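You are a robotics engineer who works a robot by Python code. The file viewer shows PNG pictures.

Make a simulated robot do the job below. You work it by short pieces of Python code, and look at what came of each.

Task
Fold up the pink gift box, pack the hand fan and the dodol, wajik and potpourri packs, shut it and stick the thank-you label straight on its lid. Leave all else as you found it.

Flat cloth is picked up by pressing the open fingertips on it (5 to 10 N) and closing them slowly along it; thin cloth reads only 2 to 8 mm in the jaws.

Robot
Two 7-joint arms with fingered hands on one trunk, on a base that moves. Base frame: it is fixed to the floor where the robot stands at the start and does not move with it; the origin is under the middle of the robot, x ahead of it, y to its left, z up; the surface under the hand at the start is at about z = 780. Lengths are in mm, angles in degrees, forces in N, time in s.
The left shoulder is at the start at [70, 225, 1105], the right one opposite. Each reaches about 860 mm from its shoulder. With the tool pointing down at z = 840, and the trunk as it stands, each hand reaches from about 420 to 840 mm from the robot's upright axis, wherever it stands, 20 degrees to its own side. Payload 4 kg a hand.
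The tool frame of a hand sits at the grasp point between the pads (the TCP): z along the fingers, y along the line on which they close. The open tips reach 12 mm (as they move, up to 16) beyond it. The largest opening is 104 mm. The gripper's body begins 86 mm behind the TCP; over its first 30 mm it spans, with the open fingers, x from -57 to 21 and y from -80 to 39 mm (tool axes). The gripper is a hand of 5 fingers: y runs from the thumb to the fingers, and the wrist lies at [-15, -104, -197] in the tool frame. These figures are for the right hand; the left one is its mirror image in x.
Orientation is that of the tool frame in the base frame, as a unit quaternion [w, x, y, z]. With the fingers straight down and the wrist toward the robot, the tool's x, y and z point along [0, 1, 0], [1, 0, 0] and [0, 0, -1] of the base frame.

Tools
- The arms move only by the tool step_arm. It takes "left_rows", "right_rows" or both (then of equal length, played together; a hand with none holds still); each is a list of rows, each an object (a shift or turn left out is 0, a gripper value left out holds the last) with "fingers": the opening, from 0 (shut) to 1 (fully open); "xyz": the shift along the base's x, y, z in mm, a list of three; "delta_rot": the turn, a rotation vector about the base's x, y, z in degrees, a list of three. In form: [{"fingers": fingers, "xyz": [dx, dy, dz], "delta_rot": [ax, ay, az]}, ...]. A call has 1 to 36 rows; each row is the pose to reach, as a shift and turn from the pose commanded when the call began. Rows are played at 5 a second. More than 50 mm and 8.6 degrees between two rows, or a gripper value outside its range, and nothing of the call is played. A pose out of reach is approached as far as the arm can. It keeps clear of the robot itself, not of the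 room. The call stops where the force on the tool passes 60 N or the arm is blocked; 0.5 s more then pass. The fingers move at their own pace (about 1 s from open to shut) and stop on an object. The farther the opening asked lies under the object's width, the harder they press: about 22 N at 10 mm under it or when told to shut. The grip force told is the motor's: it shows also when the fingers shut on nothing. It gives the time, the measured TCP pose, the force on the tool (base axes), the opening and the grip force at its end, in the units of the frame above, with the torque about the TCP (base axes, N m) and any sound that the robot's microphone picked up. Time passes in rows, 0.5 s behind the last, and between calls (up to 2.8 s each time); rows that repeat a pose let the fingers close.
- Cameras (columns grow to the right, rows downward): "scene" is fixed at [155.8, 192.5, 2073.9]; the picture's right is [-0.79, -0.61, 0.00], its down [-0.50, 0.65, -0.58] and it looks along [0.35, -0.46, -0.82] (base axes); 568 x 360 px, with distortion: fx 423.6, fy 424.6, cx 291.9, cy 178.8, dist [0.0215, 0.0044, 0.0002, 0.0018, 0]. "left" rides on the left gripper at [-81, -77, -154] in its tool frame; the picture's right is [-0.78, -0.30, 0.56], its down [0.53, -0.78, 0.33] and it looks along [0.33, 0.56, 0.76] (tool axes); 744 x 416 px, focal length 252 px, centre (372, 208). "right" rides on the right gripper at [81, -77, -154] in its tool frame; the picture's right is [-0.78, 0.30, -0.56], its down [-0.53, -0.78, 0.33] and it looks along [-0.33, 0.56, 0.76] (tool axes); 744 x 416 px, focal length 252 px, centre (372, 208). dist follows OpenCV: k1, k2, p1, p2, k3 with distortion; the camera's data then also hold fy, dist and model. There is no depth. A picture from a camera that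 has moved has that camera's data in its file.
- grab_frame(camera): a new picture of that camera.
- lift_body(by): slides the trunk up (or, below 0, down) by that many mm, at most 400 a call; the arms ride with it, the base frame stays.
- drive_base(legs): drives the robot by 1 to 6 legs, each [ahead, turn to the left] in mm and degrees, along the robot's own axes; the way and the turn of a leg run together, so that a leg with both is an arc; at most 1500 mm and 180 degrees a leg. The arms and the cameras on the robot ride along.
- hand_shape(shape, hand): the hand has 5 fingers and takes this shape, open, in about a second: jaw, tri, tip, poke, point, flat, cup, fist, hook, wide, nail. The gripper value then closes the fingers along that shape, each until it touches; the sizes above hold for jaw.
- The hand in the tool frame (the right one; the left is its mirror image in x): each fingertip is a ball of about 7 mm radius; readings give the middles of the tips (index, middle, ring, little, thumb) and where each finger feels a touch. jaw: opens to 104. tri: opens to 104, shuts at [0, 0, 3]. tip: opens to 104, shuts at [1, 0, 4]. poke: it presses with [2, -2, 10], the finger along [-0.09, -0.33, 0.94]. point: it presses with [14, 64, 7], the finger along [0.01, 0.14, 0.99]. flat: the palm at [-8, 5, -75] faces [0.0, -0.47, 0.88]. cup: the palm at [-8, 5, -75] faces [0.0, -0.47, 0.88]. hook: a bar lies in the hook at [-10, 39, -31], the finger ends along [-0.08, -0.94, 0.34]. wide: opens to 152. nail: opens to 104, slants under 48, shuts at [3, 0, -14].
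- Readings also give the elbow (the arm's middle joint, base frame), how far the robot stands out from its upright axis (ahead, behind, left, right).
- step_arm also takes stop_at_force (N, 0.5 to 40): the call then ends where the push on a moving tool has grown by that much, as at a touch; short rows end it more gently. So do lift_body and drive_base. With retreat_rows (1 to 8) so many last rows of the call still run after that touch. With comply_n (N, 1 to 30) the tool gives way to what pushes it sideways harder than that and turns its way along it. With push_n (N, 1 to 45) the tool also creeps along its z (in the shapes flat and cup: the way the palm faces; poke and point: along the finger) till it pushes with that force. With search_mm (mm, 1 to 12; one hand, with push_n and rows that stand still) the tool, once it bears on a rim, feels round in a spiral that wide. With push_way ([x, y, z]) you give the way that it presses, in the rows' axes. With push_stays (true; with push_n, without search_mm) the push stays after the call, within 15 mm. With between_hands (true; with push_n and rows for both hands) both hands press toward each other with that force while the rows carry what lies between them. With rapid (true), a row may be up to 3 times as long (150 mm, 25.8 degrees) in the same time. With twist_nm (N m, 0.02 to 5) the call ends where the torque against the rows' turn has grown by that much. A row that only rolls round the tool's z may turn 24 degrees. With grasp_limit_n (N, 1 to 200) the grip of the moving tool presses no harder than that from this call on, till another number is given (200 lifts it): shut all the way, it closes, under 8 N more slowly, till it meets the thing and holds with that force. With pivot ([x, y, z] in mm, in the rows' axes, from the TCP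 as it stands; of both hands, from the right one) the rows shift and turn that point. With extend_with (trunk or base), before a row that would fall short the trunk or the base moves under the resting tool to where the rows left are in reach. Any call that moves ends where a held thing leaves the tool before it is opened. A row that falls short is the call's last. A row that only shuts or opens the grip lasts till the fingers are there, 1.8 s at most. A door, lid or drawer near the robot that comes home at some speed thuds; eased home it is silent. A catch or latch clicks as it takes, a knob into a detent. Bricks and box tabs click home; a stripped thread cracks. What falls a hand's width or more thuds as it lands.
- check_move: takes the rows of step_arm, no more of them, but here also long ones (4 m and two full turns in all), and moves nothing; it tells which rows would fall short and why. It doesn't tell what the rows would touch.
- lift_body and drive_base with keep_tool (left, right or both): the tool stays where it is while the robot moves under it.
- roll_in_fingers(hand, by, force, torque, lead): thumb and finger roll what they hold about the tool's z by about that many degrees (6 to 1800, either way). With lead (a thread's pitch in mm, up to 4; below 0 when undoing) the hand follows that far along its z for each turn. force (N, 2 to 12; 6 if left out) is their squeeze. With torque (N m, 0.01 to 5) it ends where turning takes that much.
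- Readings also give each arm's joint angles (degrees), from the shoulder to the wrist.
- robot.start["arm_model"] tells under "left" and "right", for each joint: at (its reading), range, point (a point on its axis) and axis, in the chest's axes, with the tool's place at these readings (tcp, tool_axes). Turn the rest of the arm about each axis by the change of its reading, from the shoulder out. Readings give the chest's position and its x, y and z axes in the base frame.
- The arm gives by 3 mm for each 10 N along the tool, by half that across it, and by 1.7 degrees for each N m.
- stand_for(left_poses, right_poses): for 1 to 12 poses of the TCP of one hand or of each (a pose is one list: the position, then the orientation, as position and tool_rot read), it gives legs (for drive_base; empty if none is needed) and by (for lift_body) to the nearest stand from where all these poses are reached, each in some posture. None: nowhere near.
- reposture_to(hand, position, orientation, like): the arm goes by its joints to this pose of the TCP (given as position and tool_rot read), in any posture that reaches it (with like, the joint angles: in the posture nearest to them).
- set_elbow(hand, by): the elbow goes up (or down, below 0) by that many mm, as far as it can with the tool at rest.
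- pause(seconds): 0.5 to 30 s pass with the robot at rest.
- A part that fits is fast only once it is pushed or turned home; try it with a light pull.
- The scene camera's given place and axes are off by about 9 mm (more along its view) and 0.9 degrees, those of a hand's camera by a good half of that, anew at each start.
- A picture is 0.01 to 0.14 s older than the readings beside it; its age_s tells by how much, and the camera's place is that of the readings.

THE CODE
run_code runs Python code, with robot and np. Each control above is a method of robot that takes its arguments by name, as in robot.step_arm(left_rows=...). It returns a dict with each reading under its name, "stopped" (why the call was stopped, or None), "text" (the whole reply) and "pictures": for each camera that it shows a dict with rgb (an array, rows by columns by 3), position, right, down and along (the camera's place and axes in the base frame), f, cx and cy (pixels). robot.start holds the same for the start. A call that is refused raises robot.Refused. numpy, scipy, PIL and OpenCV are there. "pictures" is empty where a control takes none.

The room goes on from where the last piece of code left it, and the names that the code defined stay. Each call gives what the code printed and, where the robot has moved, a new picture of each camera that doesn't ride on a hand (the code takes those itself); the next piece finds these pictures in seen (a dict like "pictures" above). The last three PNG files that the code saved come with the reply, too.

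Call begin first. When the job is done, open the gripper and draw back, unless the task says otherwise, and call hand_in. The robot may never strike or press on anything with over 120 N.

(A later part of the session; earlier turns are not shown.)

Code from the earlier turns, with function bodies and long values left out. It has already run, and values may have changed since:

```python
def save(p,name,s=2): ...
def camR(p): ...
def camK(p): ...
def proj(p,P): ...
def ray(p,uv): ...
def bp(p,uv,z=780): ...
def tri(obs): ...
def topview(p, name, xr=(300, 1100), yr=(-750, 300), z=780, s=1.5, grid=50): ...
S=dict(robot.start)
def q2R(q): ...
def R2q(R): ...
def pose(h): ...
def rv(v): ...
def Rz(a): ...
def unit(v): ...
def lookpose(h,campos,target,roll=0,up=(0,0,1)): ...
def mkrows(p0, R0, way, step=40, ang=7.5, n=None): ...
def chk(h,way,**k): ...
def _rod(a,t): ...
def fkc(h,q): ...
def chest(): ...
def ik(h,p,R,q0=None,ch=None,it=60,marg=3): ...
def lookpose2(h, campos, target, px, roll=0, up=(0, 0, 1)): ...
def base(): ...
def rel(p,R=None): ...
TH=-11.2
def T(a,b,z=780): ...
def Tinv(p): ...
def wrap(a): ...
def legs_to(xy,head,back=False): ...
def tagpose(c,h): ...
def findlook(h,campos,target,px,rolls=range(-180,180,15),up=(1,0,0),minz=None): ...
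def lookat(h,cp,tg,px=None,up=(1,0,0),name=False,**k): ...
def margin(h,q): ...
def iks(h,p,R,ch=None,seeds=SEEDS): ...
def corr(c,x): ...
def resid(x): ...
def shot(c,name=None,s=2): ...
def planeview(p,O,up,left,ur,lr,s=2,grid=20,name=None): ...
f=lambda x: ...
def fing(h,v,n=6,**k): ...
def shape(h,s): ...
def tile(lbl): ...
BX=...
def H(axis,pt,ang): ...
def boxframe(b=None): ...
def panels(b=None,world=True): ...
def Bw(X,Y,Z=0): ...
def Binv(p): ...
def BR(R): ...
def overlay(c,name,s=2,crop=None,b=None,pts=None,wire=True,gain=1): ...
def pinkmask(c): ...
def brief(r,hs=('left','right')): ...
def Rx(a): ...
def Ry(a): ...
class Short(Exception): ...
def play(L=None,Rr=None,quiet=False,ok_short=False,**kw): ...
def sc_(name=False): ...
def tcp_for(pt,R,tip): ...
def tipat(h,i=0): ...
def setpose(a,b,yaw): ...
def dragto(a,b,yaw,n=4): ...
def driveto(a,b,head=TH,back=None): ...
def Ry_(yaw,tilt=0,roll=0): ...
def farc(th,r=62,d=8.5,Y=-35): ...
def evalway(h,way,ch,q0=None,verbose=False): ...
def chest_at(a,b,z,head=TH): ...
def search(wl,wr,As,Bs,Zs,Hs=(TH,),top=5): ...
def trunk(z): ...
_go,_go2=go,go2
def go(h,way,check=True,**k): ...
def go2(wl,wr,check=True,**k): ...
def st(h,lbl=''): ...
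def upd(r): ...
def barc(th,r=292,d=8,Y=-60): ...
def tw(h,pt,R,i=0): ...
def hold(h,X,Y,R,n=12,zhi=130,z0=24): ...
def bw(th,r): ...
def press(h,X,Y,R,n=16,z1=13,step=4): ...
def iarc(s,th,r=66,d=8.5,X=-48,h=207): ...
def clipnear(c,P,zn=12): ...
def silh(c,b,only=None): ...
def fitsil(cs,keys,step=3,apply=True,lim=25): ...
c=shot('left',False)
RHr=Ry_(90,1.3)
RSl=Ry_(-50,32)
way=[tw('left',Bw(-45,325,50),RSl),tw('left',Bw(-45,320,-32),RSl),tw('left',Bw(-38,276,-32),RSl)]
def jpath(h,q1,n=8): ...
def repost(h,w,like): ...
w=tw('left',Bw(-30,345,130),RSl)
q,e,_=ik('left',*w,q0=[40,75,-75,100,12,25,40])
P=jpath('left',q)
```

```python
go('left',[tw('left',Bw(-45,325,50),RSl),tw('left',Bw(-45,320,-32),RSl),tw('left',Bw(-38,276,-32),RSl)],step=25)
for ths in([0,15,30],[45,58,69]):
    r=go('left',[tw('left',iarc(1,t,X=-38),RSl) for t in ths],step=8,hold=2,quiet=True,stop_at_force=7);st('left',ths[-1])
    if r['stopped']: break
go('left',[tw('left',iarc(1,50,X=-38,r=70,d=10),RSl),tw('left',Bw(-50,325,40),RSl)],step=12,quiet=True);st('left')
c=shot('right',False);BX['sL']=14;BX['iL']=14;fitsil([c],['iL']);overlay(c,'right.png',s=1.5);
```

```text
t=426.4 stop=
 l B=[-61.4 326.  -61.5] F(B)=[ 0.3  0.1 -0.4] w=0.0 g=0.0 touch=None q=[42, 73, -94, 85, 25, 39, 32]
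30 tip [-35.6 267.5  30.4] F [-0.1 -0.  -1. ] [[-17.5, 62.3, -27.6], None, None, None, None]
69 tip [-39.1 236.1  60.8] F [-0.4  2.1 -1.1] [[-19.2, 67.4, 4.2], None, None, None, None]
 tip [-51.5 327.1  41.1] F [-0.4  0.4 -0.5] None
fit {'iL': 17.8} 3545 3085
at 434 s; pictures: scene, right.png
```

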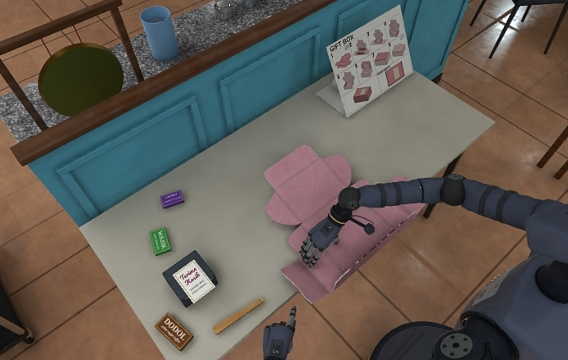

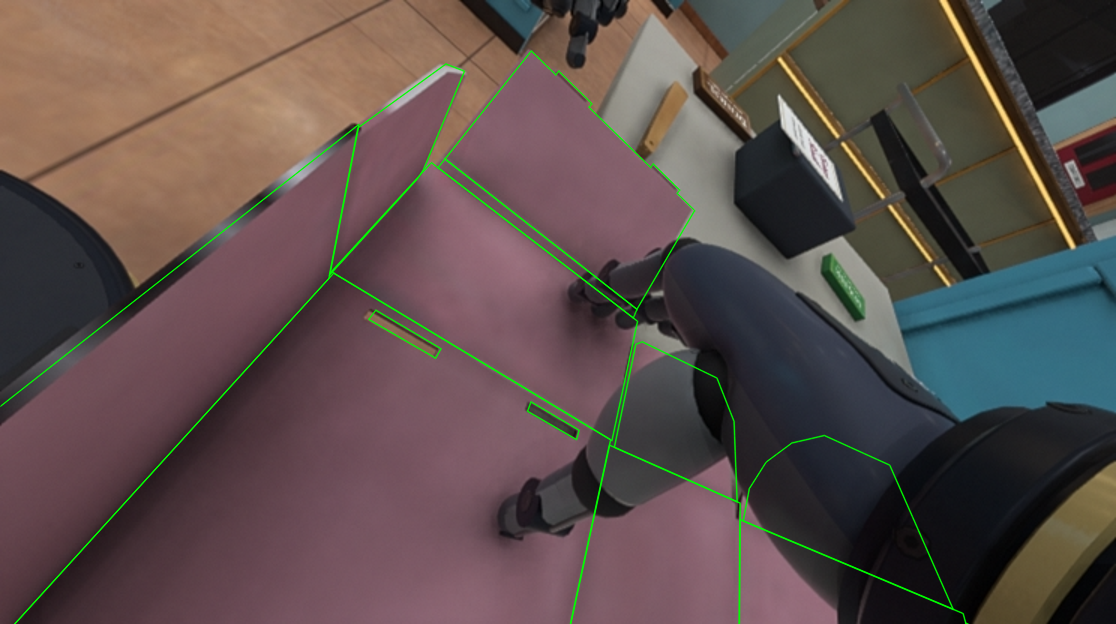

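```python
go('right',(Bw(34,130,24),RHr),step=3,quiet=True);go('right',(Bw(34,130,60),RHr),step=8,quiet=True)
go('right',[(Bw(40,110,175),RHr),(Bw(30,-200,190),Ry_(45,10))],quiet=True)
shape('right','point')
for yaw,tilt in((35,10),(50,15),(20,5)):
    Pl=Ry_(-yaw,tilt);Pr=Ry_(yaw,tilt)
    wl=[tw('left',Bw(-100,100,62),Pl),tw('left',Bw(30,100,62),Pl)];wr=[tw('right',Bw(-100,-100,62),Pr),tw('right',Bw(30,-100,62),Pr)]
    print(yaw,tilt);search(wl,wr,(-498,-560),(-398,),(1160,1240),top=3)
print(S['left_joint angles'],S['right_joint angles'])
```

```text
35 10
[20.8, -560.0, -398.0, 1240.0, -11.2, 22.0, 21.0, 1114.0, 1111.0]
[12.1, -498.0, -398.0, 1240.0, -11.2, 13.0, 12.0, 1118.0, 1114.0]
[10.8, -560.0, -398.0, 1160.0, -11.2, 12.0, 11.0, 1069.0, 1066.0]
50 15
[20.0, -498.0, -398.0, 1240.0, -11.2, 21.0, 20.0, 1133.0, 1130.0]
[19.6, -560.0, -398.0, 1240.0, -11.2, 20.0, 25.0, 1130.0, 1127.0]
[19.2, -560.0, -398.0, 1160.0, -11.2, 20.0, 19.0, 1085.0, 1082.0]
20 5
[16.5, -560.0, -398.0, 1240.0, -11.2, 17.0, 16.0, 1099.0, 1095.0]
[7.9, -498.0, -398.0, 1240.0, -11.2, 8.0, 8.0, 1094.0, 1089.0]
[6.9, -560.0, -398.0, 1160.0, -11.2, 7.0, 7.0, 1053.0, 1050.0]
[47.0, 84.7, -92.7, 90.9, 15.2, 41.8, 44.9] [61.8, 62.3, -57.6, 112.8, 79.8, -54.2, 1.5]
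at 444 s; pictures: scene
```

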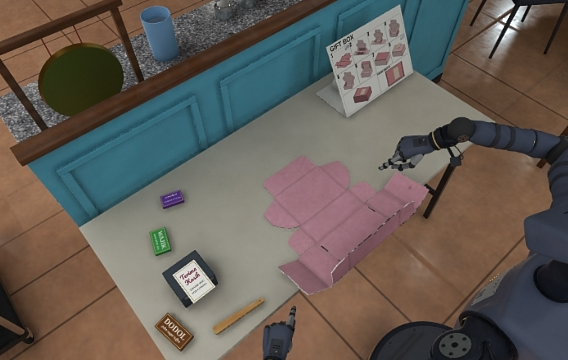

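```python
BX['pitch']=20
def boxframe(b=None):
    b=b or BX;M=np.eye(4);M[:3,:3]=Rz(b['yaw']);M[:3,3]=[b['x'],b['y'],b['z']];return M
import inspect
_panels=panels
def panels(b=None,world=True):
    b=b or BX;out=_panels(b,False);M0=(boxframe(b) if world else np.eye(4))@H([0,1,0],[77,0,0],b.get('pitch',0))
    return {n:(P@M0[:3,:3].T+M0[:3,3],M0@M) for n,(P,M) in out.items()}
BX['B']=20;BX['lid']=0;BX['tuck']=3;BX['F']=89
trunk(1240);upd(robot.drive_base(legs=[[-55,0]]))
c=sc_();fitsil([c],['x','y','yaw','pitch','B'],step=3);overlay(c,'scene.png',crop=(230,120,450,320),s=4)
Pl=Ry_(-35,10);Pr=Ry_(35,10)
w=tw('left',Bw(-110,220,150),Pl);q,e,_=ik('left',*w,q0=[60,60,-60,115,70,-50,20]);print(q,e);P=jpath('left',q);print(P)
```

```text
trunk 1243.0 None
fit {'x': 387.1, 'y': -478.5, 'yaw': -11.4, 'pitch': 16.2, 'B': 16.5} 1932 1551
[ 35.7  87.9 -67.7 130.1  44.7 -22.4  28.2] 0.026120564642729577
[[-102.2  326.7  123.5]
 [ -82.3  312.2  130.7]
 [ -68.8  297.9  137.1]
 [ -62.1  283.3  142.3]
 [ -62.7  268.1  146. ]
 [ -70.8  252.1  148.3]
 [ -86.6  235.8  149.5]
 [-110.   220.   150. ]]
at 447 s; pictures: scene, scene.png
```

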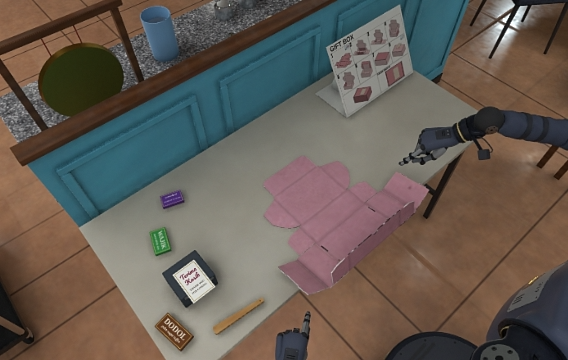

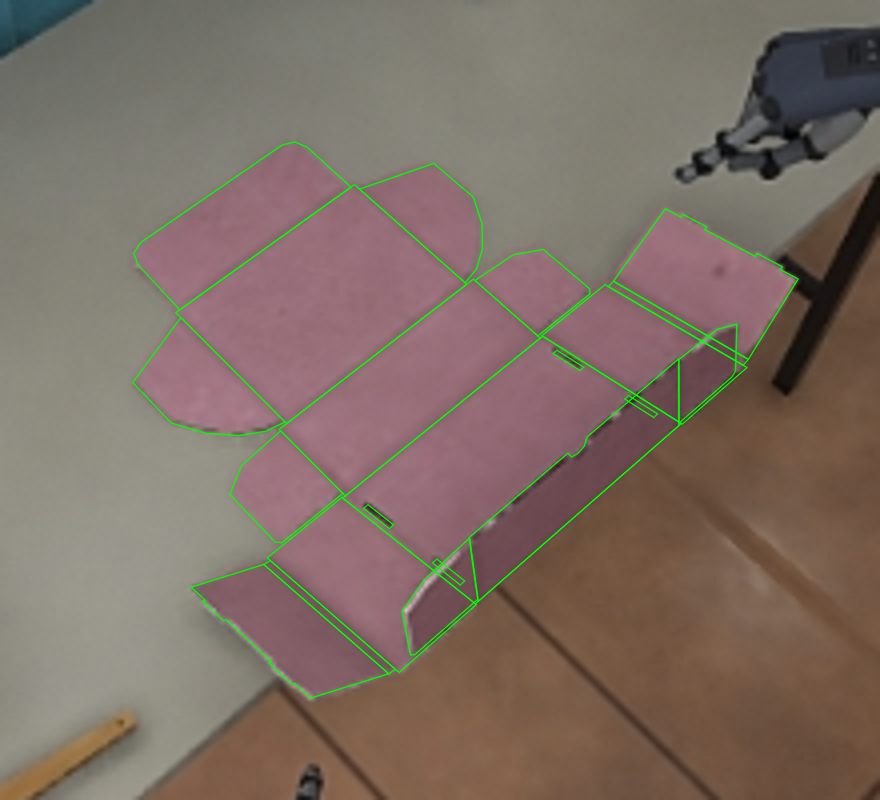

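```python
repost('left',w,q)
go2([tw('left',Bw(-105,105,130),Pl),tw('left',Bw(-95,100,62),Pl)],[tw('right',Bw(-105,-130,170),Pr),tw('right',Bw(-95,-100,62),Pr)],step=25,quiet=True)
go2([tw('left',Bw(29,100,62),Pl)],[tw('right',Bw(29,-100,62),Pr)],step=6,stop_at_force=4)
go2([tw('left',Bw(0,100,66),Pl),tw('left',Bw(-10,200,190),Pl)],[tw('right',Bw(0,-100,66),Pr),tw('right',Bw(-10,-200,190),Pr)],step=25,quiet=True)
p=Bw(105,0);BX.update(x=p[0],y=p[1])
c=sc_();fitsil([c],['x','y','yaw','pitch','B'],step=3);overlay(c,'scene.png',crop=(200,110,420,310),s=4);print(Tinv([BX['x'],BX['y'],0]))
```

```text
t=449.5 stop=
 l B=[-152.9  265.5  139.4] F(B)=[-0.   0.1  0.8] w=96.1 g=0.0 touch=None q=[51, 88, -83, 130, 43, -22, 30]
t=457.9 stop=
 l B=[-15.1 146.   49.5] F(B)=[ 1.1 -0.3  0.1] w=96.1 g=0.1 touch=None q=[55, 50, -86, 100, 34, -29, 39]
 r B=[  -8.7 -149.    54.4] F(B)=[ 0.1 -0.3  0.4] w=0.0 g=0.0 touch=None q=[46, 49, -73, 101, 37, -34, 29]
fit {'x': 490.2, 'y': -500.7, 'yaw': -10.4, 'pitch': 15.6, 'B': 16.1} 1690 1607
[ 110.1 -396.     0. ]
at 461 s; pictures: scene, scene.png
```

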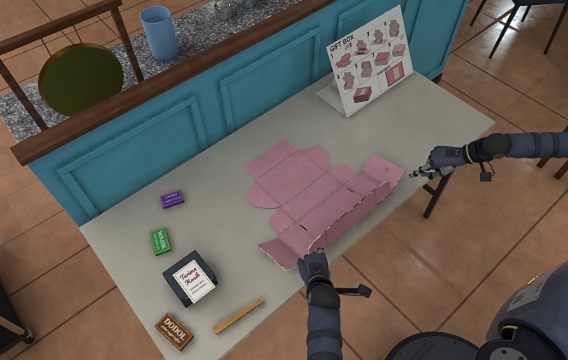

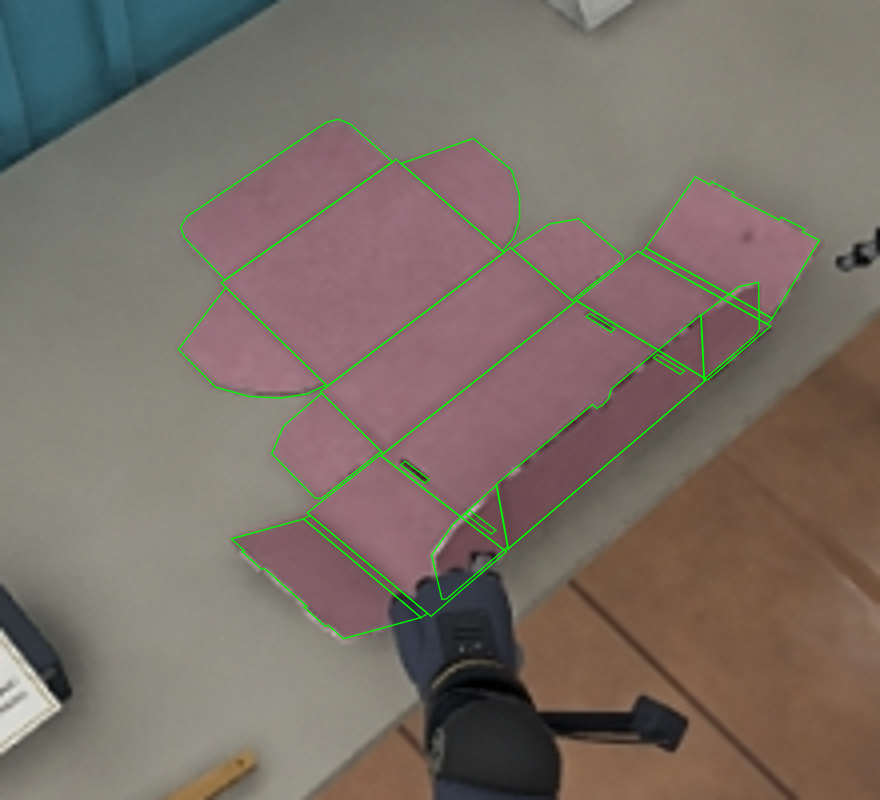

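```python
shape('right','hook');shape('left','jaw')
RH=Ry_(-90,1.3)
def bw(th,r,Y=-60,tilt=None,yaw=0): return tw('right',barc(th,r=r,Y=Y),Ry_(yaw,tilt if tilt is not None else min(0.45*(th-8),22)))
wr=[tw('right',Bw(400,-70,70),Ry_(0,5)),bw(16,297),bw(40,295),bw(60,294),bw(78,292)]
search([(Bw(0,0,13),RH)],wr,(-300,-340,-380),(-398,-320),(1080,1160),Hs=(TH,0),top=4)
RFl=Ry_(-90,0)
wl=[(tcp_for(Bw(-20,197,9),RFl,[11,99,-13]),RFl)]
for tl,yw in((0,30),(10,45),(0,60)):
    wr=[tw('right',barc(45,r=325,Y=20),Ry_(0,25)),bw(50,292,20,25),bw(75,290,30,15,yw/2),bw(105,285,30,tl,yw),bw(132,280,30,tl,yw)]
    print(tl,yw);search(wl,wr,(-420,-470,-520),(-398,-320),(1000,1100,1200),top=3)
```

```text
[15.7, -300.0, -320.0, 1080.0, -11.2, 37.0, 16.0, 986.0, 1018.0]
[15.3, -340.0, -398.0, 1080.0, 0.0, 42.0, 15.0, 987.0, 1020.0]
[15.1, -340.0, -398.0, 1160.0, 0.0, 40.0, 15.0, 1036.0, 1066.0]
[14.7, -300.0, -398.0, 1080.0, -11.2, 30.0, 15.0, 990.0, 1020.0]
0 30
[15.9, -420.0, -320.0, 1000.0, -11.2, 43.0, 16.0, 953.0, 1018.0]
[14.1, -420.0, -398.0, 1100.0, -11.2, 48.0, 14.0, 1031.0, 1072.0]
[10.9, -420.0, -398.0, 1200.0, -11.2, 48.0, 11.0, 1094.0, 1121.0]
10 45
[12.2, -420.0, -320.0, 1000.0, -11.2, 43.0, 12.0, 953.0, 1012.0]
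[9.9, -420.0, -398.0, 1200.0, -11.2, 48.0, 10.0, 1094.0, 1119.0]
[9.8, -420.0, -398.0, 1100.0, -11.2, 48.0, 10.0, 1031.0, 1070.0]
0 60
[23.2, -420.0, -320.0, 1000.0, -11.2, 43.0, 23.0, 953.0, 1018.0]
[16.7, -420.0, -320.0, 1100.0, -11.2, 50.0, 17.0, 1022.0, 1064.0]
[15.2, -420.0, -398.0, 1100.0, -11.2, 48.0, 15.0, 1031.0, 1072.0]
at 463 s; pictures: scene
```

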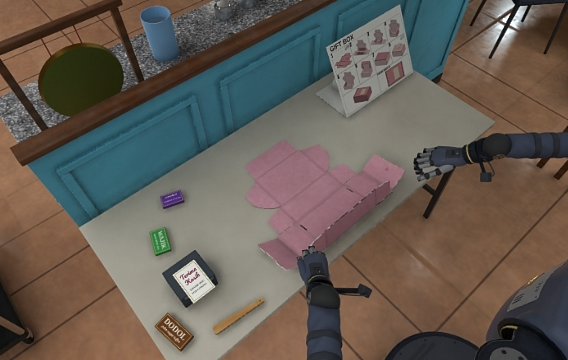

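```python
shape('left','flat');print(S['left_fingertips'])
RFl=Ry_(-90,3)
wl=[tw('left',Bw(-15,185,9),RFl,1)]
def arcway(Y=20):
    return [tw('right',Bw(400,Y-20,70),Ry_(0,12)),bw(16,297,Y-20,12),bw(40,295,Y-10,18),bw(60,294,Y,20),bw(80,292,Y,15,10),bw(105,290,Y,5,30),bw(120,287,Y,0,42),bw(135,285,Y,0,50)]
for Y in(20,-20):
    print(Y);search(wl,arcway(Y),(-300,-330,-360),(-398,-340,-280),(1000,1080),Hs=(TH,0),top=4)
```

```text
[[-12.1, 93.9, -21.9], [11.1, 102.9, -17.4], [32.2, 92.3, -18.3], [52.8, 73.0, -31.9], [-48.0, 52.1, -45.1]]
20
[4.8, -360.0, -398.0, 1000.0, 0.0, 40.0, 5.0, 943.0, 970.0]
[4.2, -300.0, -398.0, 1000.0, -11.2, 28.0, 4.0, 984.0, 968.0]
[3.9, -330.0, -340.0, 1000.0, -11.2, 29.0, 4.0, 963.0, 970.0]
[0.6, -330.0, -398.0, 1000.0, -11.2, 34.0, 1.0, 974.0, 976.0]
-20
[5.0, -330.0, -398.0, 1000.0, -11.2, 34.0, 5.0, 974.0, 971.0]
[3.1, -360.0, -280.0, 1000.0, -11.2, 32.0, 3.0, 948.0, 973.0]
[-1.1, -330.0, -280.0, 1000.0, -11.2, 25.0, -1.0, 952.0, 965.0]
[-1.7, -330.0, -340.0, 1000.0, -11.2, 29.0, -2.0, 963.0, 967.0]
at 464 s; pictures: scene
```

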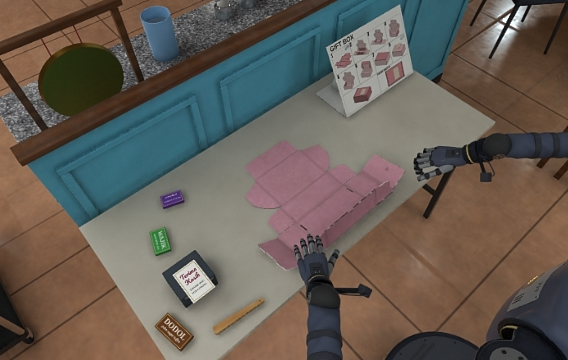

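```python
r=upd(robot.drive_base(legs=[[215,0]]));print(r['stopped'],Tinv([*base()[:2],0]),base())
print(Binv(pose('left')[0]),Binv(pose('right')[0]))
go2([tw('left',Bw(0,215,260),Ry_(-70,3),1)],[tw('right',Bw(200,-200,300),Ry_(5,10))],quiet=True)
trunk(1090)
go('left',[tw('left',Bw(-12,185,100),RFl,1),tw('left',Bw(-12,185,50),RFl,1)],quiet=True)
_go('left',tw('left',Bw(-15,185,9),RFl,1),step=4,quiet=True,stop_at_force=8)
p,R=pose('left');_go('left',(p,R),hold=3,push_n=14,push_stays=True,push_way=[0,0,-1])
BX['pitch']=0;BX['B']=15
go('right',[tw('right',Bw(380,-80,190),Ry_(0,10)),tw('right',Bw(410,-55,130),Ry_(0,10))],quiet=True)
cs=[sc_(),shot('left',False),shot('right',False)];fitsil(cs,['x','y','yaw','B','lid'],step=3)
overlay(cs[1],'left.png',s=1.5);overlay(cs[2],'right.png',s=1.5);print(Binv(panels()['tuck'][0][3]))
```

```text
None [-333.9 -397.7    0. ] [  54.3 -416.2  -10.6]
[ 65.2 254.9 179. ] [  62.3 -234.9  184.6]
trunk 1089.9 None
t=476.1 stop=
 l B=[-27.1 289.1 -23.5] F(B)=[-0.4  0.7  8.4] w=96.0 g=0.1 touch=[[-12.1, 96.2, -19.3], [10.1, 109.1, -18.5], [33.2, 97.6, -19.3], None, None] q=[64, 74, -85, 103, 121, -56, -79]
fit {'x': 489.7, 'y': -500.1, 'yaw': -10.7, 'B': 15.0, 'lid': -1.1} 9814 8002
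[376.4 -87.   81.5]
at 479 s; pictures: scene, left.png, right.png
```

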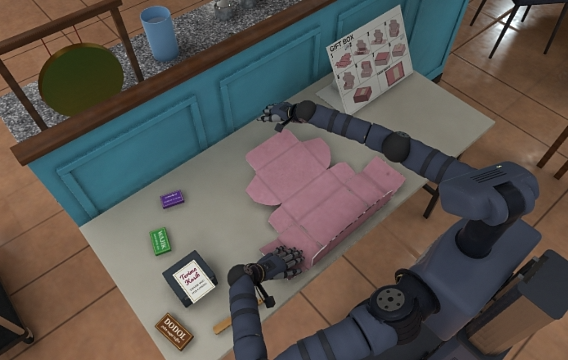

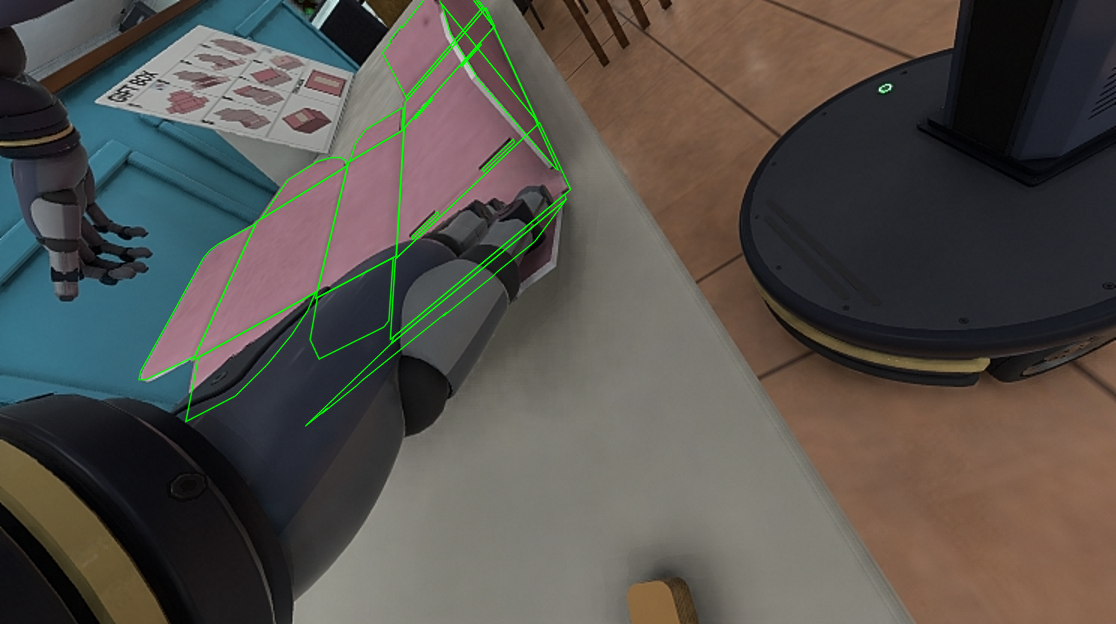

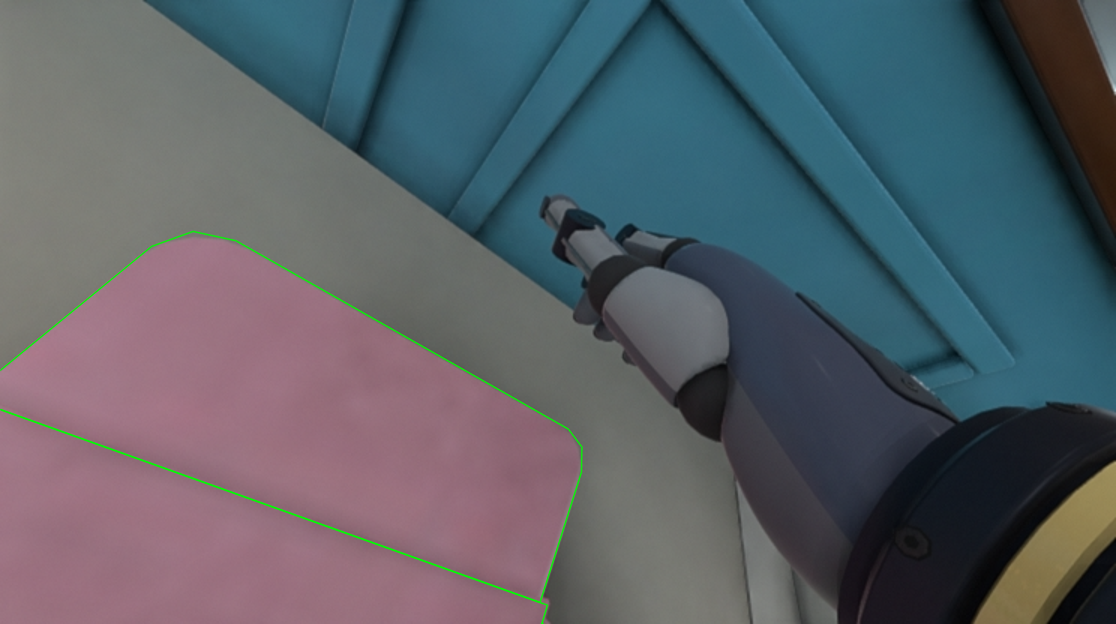

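```python
p,R=pose('left');_go('left',(p,R),hold=6,push_n=15,push_stays=True,push_way=[0,0,-1])
RK=Ry_(0,8)
go('right',[tw('right',Bw(405,-62,100),RK),tw('right',Bw(402,-62,68),RK)],step=15,quiet=True)
go('right',[tw('right',Bw(367,-62,66),RK)],step=4,stop_at_force=2.5);st('right')
for ths in([(20,297),(30,296)],[(42,295),(54,294)],[(63,292),(72,290)]):
    r=go('right',[bw(t,r_,-62,min(8+0.45*(t-15),22)) for t,r_ in ths],step=10,hold=2,quiet=True,stop_at_force=6);st('right',ths[-1]);st('left')
    if r['stopped']: break
BX['B']=65;BX['lid']=8;cs=[sc_(),shot('left',False)];fitsil(cs,['yaw','B','lid','tuck'],step=3);overlay(cs[0],'scene.png',crop=(200,90,420,310),s=4);
```

```text
t=480.6 stop=
 l B=[-26.6 284.3 -23. ] F(B)=[-0.9 -0.2 16.2] w=96.0 g=0.1 touch=[None, [11.1, 106.3, -15.6], None, None, None] q=[63, 74, -84, 102, 123, -56, -81]
t=484.6 stop=
 r B=[339.6 -70.7  43.6] F(B)=[ 0.7 -0.8 -0.5] w=40.1 g=0.1 touch=[[10.3, 42.2, -27.1], None, None, None, None] q=[77, 9, -78, 46, 42, -54, 48]
 tip [370.9 -62.5  64.8] F [ 0.7 -0.8 -0.5] [[10.3, 42.2, -27.1], None, None, None, None]
(30, 296) tip [339.  -62.6 142. ] F [ 0.2  0.4 -0.9] [[8.8, 42.4, -26.9], None, None, None, None]
 tip [-38.1 191.7  11.4] F [-1.4 -1.1 15.5] [None, [9.8, 105.8, -14.0], None, None, None]
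(54, 294) tip [253.2 -59.1 235.6] F [ 0.9 -0.2 -0.3] [[8.5, 30.3, -22.0], None, [-27.8, 28.4, -20.8], None, None]
 tip [-38.4 191.4  10.3] F [-1.2  0.5 14.4] [None, [10.8, 106.3, -15.9], None, None, None]
(72, 290) tip [175.1 -63.4 273.9] F [ 0.2  0.7 -0.8] [None, None, [-27.8, 25.5, -19.1], None, None]
 tip [-38.7 191.4  10.3] F [-1.7 -0.6 13.2] [None, [11.1, 106.0, -15.9], None, None, None]
fit {'yaw': -10.8, 'B': 65.9, 'lid': 9.8, 'tuck': 2.8} 6632 5595
at 498 s; pictures: scene, scene.png
```

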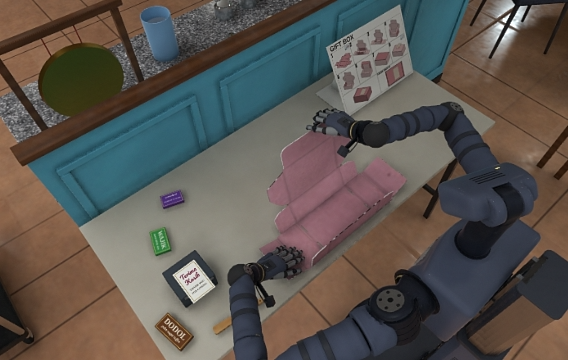

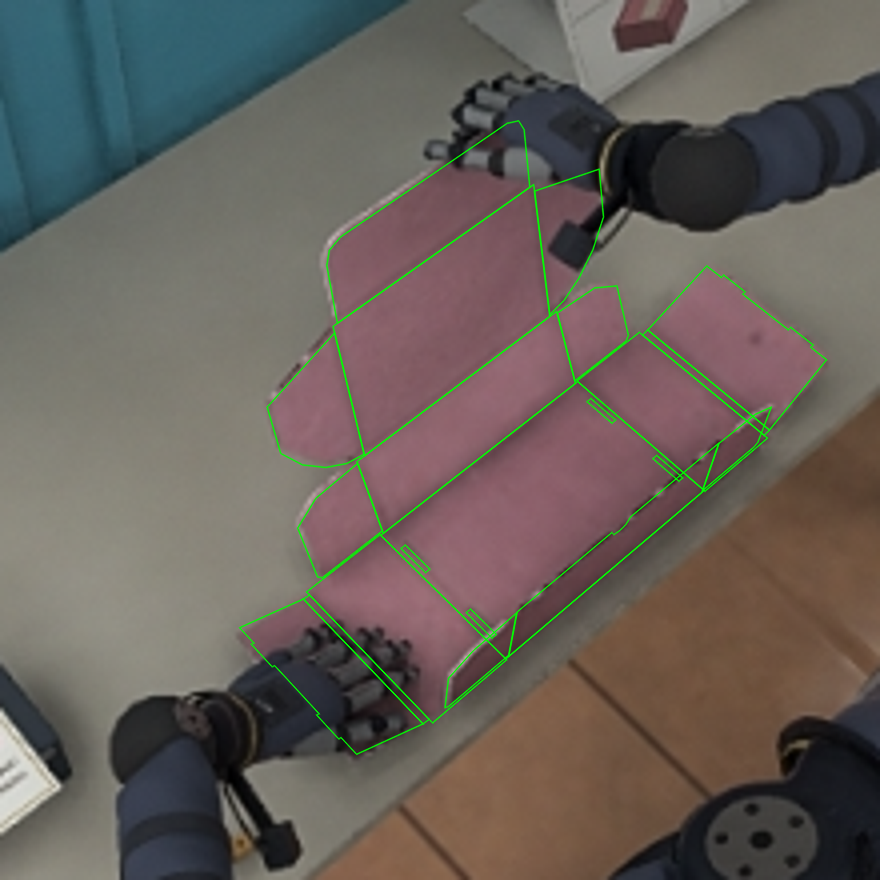

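```python
r=upd(robot.drive_base(legs=[[-160,0]],keep_tool='both'));brief(r);print(Tinv([*base()[:2],0]))
p,R=pose('left');_go('left',(p,R),hold=4,push_n=15,push_stays=True,push_way=[0,0,-1])
def tl(t): return float(np.interp(t,[72,100,140],[22,15,10]))
print(chk('right',[bw(t,288,-62,tl(t)) for t in(90,110,125,140)])[:200])
for ths in([(80,290),(90,289)],[(100,288),(110,287)],[(118,286),(126,285)]):
    r=go('right',[bw(t,r_,-62,tl(t)) for t,r_ in ths],step=12,hold=2,quiet=True,stop_at_force=6);st('right',ths[-1]);st('left')
    if r['stopped']: break
BX['B']=118;BX['lid']=10;cs=[sc_(),shot('left',False)];fitsil(cs,['yaw','B','lid'],step=3);overlay(cs[1],'left.png',s=2);
```

```text
t=501.8 stop=
 l B=[-27.  285.2 -22.6] F(B)=[-1.5 -0.1 14.3] w=96.0 g=0.1 touch=[None, [10.9, 105.9, -15.3], None, None, None] q=[69, 47, -80, 61, 124, -72, -89]
 r B=[151.3 -70.8 245.7] F(B)=[ 0.7 -0.5 -0.3] w=40.1 g=0.0 touch=[None, None, [-27.9, 26.3, -20.0], None, None] q=[89, 20, -74, 74, 37, -69, 56]
[-492.5 -395.6    0. ]
t=503.3 stop=
 l B=[-27.1 285.9 -23.3] F(B)=[-1.9 -1.8 15. ] w=96.0 g=0.0 touch=[None, [11.3, 105.7, -16.1], None, None, None] q=[69, 47, -79, 61, 124, -72, -89]
every row is in reach
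right fingertips at the last pose, as now bent (base frame): [[341.0, -534.0, 973.0], [342.0, -553.0, 968.0], [332.0, -569.0, 973.0], [316.0, -586.0, 985.0], [360.0, -495.0, 1002
(90, 289) tip [ 84.1 -60.9 290.9] F [0.8 0.8 0.7] [None, None, [-27.9, 25.3, -17.3], None, None]
 tip [-38.6 192.8  10.9] F [-1.6 -2.  14.2] [None, [10.5, 106.5, -14.9], None, None, None]
(110, 287) tip [-13.1 -64.3 272.8] F [0.5 0.5 0.5] [None, None, [-27.6, 25.1, -14.6], None, None]
 tip [-38.5 192.4  11.2] F [-2.  -3.2 14.4] [None, [10.4, 105.0, -15.1], None, None, None]
(126, 285) tip [-84.5 -59.5 238.5] F [ 0.6 -0.2 -0.1] [None, None, [-31.6, 27.4, -9.1], None, None]
 tip [-38.5 192.7  11.1] F [-1.5 -1.6 15.8] [None, [10.9, 104.8, -16.3], None, None, None]
fit {'yaw': -10.9, 'B': 120.1, 'lid': 9.1} 5728 5189
at 517 s; pictures: scene, left.png
```

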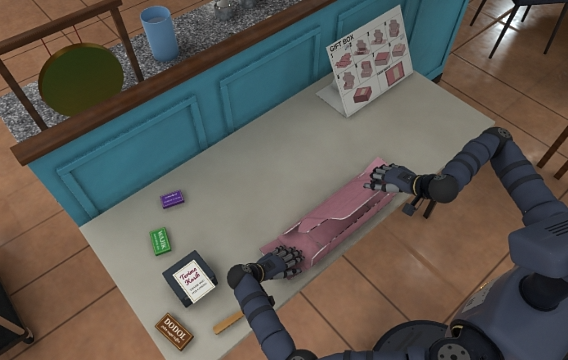

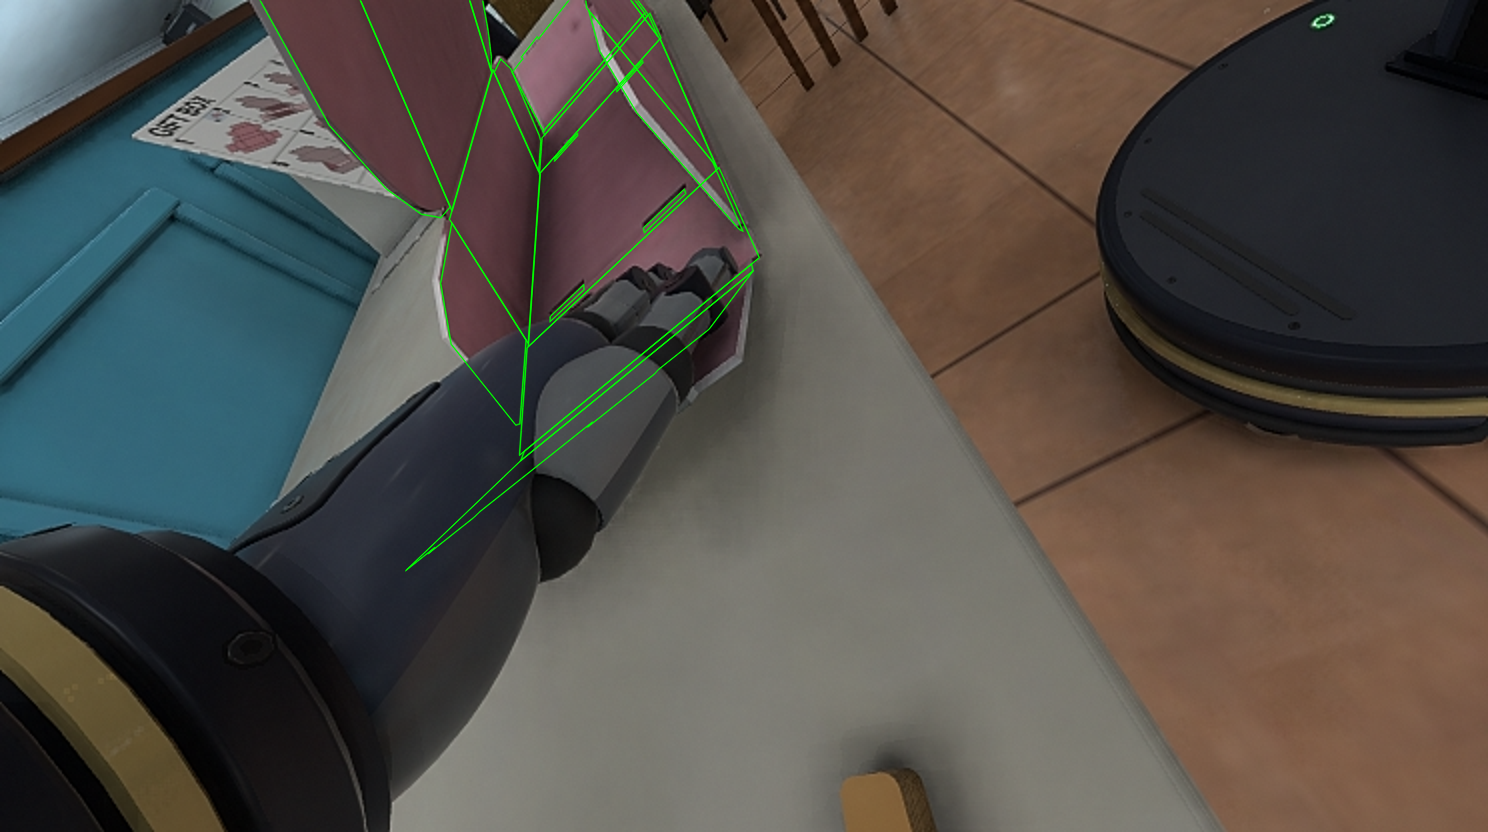

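```python
go('right',[bw(133,284,-62,tl(133))],step=8,hold=2,quiet=True,stop_at_force=6);st('right')
BX['B']=127;c=shot('left',False);fitsil([c],['B','lid'],step=2)
go('right',[bw(t,288,-62,tl(t)) for t in(122,110,100,90,82,76)],step=14,hold=3,quiet=True);st('right')
BX['B']=87;BX['lid']=1;cs=[sc_(),shot('left',False),shot('right',False)];fitsil(cs,['B','lid','tuck'],step=3);overlay(cs[1],'left.png',s=2);
```

```text
tip [-110.6  -64.5  213.9] F [ 0.8 -0.5  0.3] [None, None, [-30.8, 27.0, -8.2], None, None]
fit {'B': 127.1, 'lid': 9.2} 3822 3818
 tip [155.  -60.5 277.1] F [ 0.1  1.2 -0.2] None
fit {'B': 93.2, 'lid': 4.8, 'tuck': -4.3} 60196 7155
at 524 s; pictures: scene, left.png
```

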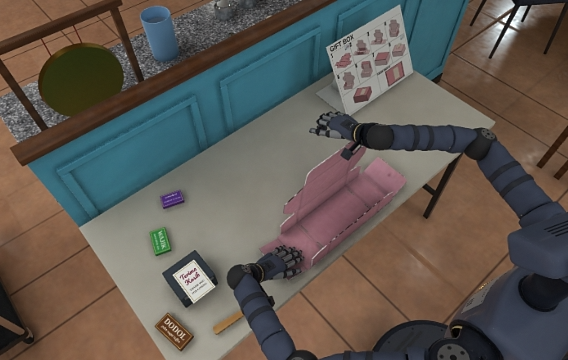

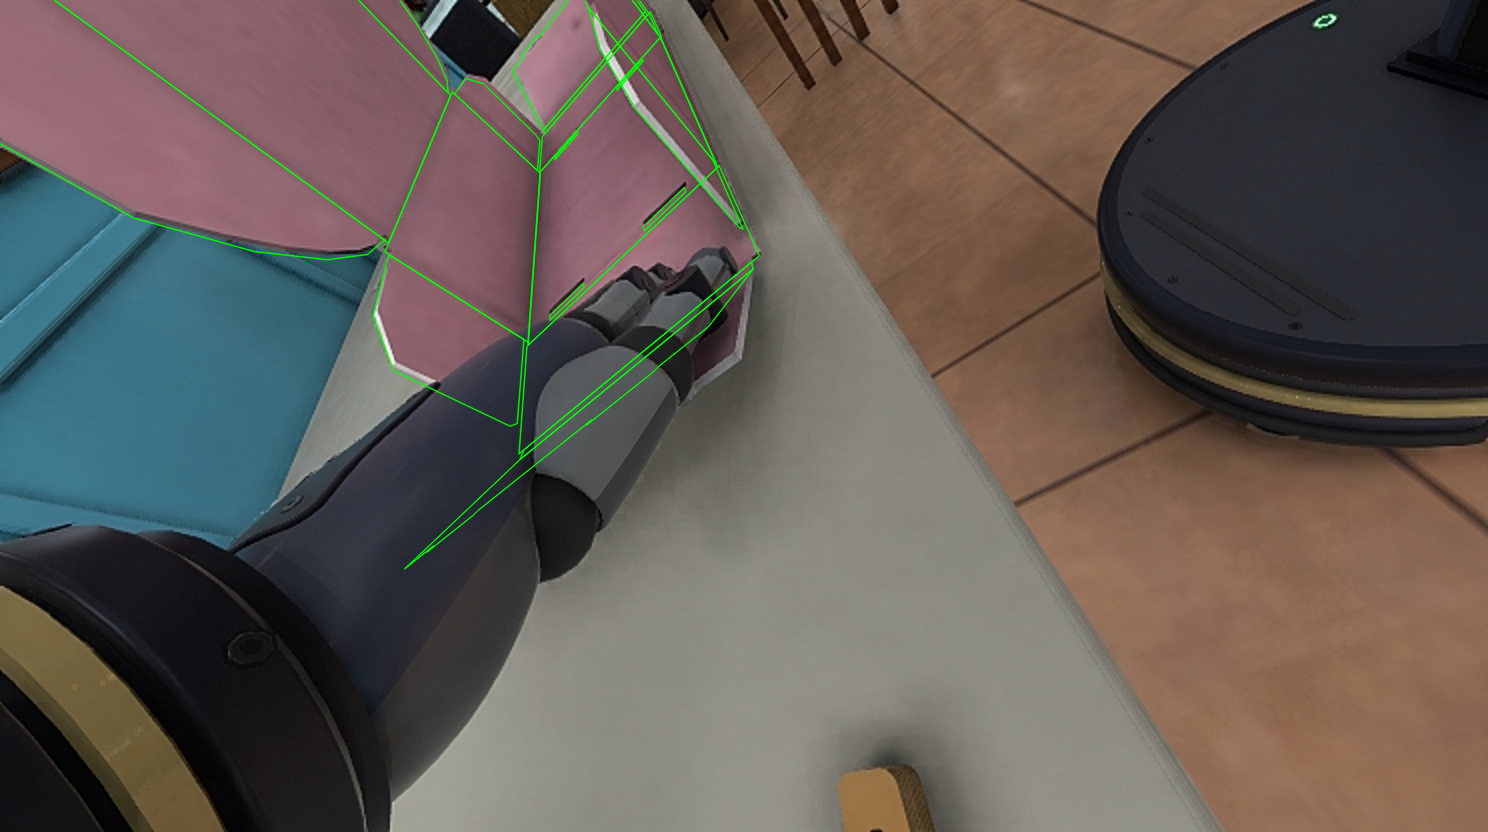

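```python
go('right',[tw('right',Bw(160,-60,365),Ry_(0,15)),tw('right',Bw(-10,-60,365),Ry_(10,25))],quiet=True)
shape('right','point')
RB=Ry_(10,30)
def bin_(th,r=285,Y=-50): return tw('right',barc(th,r=r,d=-8.5,Y=Y),RB)
go('right',[tw('right',Bw(15,-50,290),RB)],quiet=True)
def pushback(th):
    go('right',[bin_(t) for t in np.linspace(97,th,5)],step=14,hold=2,quiet=True,stop_at_force=6);st('right')
    go('right',[bin_(t) for t in np.linspace(th,102,5)[1:]],step=14,hold=4,quiet=True)
    cs=[sc_(),shot('left',False)];fitsil(cs,['B','lid'],step=3);return cs
BX['tuck']=0;BX['lid']=3
cs=pushback(72);cs=pushback(62)
```

```text
tip [156.9 -49.9 274.7] F [-0.   0.2  0.7] None
fit {'B': 81.3, 'lid': -4.2} 14895 4728
 tip [203.  -49.7 254.8] F [-0.3  0.7  0.7] None
fit {'B': 74.5, 'lid': -4.2} 8951 4753
at 553 s; pictures: scene
```

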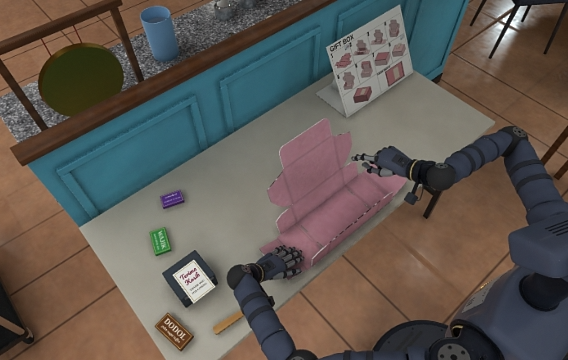

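```python
go('right',[tw('right',Bw(20,-55,370),Ry_(5,22))],quiet=True)
shape('right','hook')
print(Binv(panels()['tuck'][0][3]))
go('right',[tw('right',Bw(200,-62,350),Ry_(0,22)),bw(63,335,-62,22),bw(64,292,-62,22)],step=25,quiet=True);st('right')
go('right',[bw(t,np.interp(t,[70,133],[291,284]),-62,tl(t)) for t in(72,82,92,102,112,122,128,133)],step=14,hold=2,quiet=True,stop_at_force=6);st('right')
BX['B']=127;BX['lid']=9;c=shot('left',False);fitsil([c],['B','lid'],step=2)
go('right',[bw(t,288,-62,tl(t)) for t in(122,110,100,90,82)],step=14,hold=3,quiet=True);st('right')
BX['B']=92;BX['lid']=3;cs=[sc_(),shot('left',False)];fitsil(cs,['B','lid'],step=3)
```

```text
[176.  -87.  295.1]
 tip [210.2 -61.5 264.7] F [1.  0.6 2.4] [None, None, None, None, [36.0, 14.0, -55.1]]
 tip [-108.2  -59.   214.2] F [0.5 0.2 0.6] [None, None, [-32.1, 27.2, -9.0], None, None]
fit {'B': 127.9, 'lid': 8.5} 3928 3843
 tip [123.5 -63.2 285.8] F [ 0.2 -0.2  0. ] None
fit {'B': 99.5, 'lid': -0.3} 8996 5061
at 578 s; pictures: scene
```

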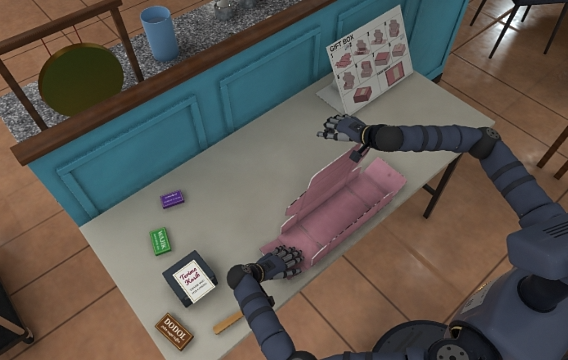

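```python
go('right',[tw('right',Bw(130,-60,370),Ry_(0,15)),tw('right',Bw(-20,-60,370),Ry_(10,25))],quiet=True)
shape('right','point')
go('right',[tw('right',Bw(-5,-50,285),RB)],quiet=True)
def pushback(th):
    go('right',[bin_(t) for t in np.linspace(102,th,4)],step=14,hold=2,quiet=True,stop_at_force=6);st('right')
    go('right',[bin_(t) for t in np.linspace(th,104,4)[1:]],step=14,hold=4,quiet=True)
    cs=[sc_(),shot('left',False)];fitsil(cs,['B','lid'],step=3);return cs
cs=pushback(86)
overlay(cs[1],'left.png',s=3,crop=(0,0,400,260));
```

```text
tip [ 85.3 -52.9 285.1] F [ 0.6  0.3 -0.1] None
fit {'B': 88.7, 'lid': -2.7} 13526 4980
at 590 s; pictures: scene, left.png
```

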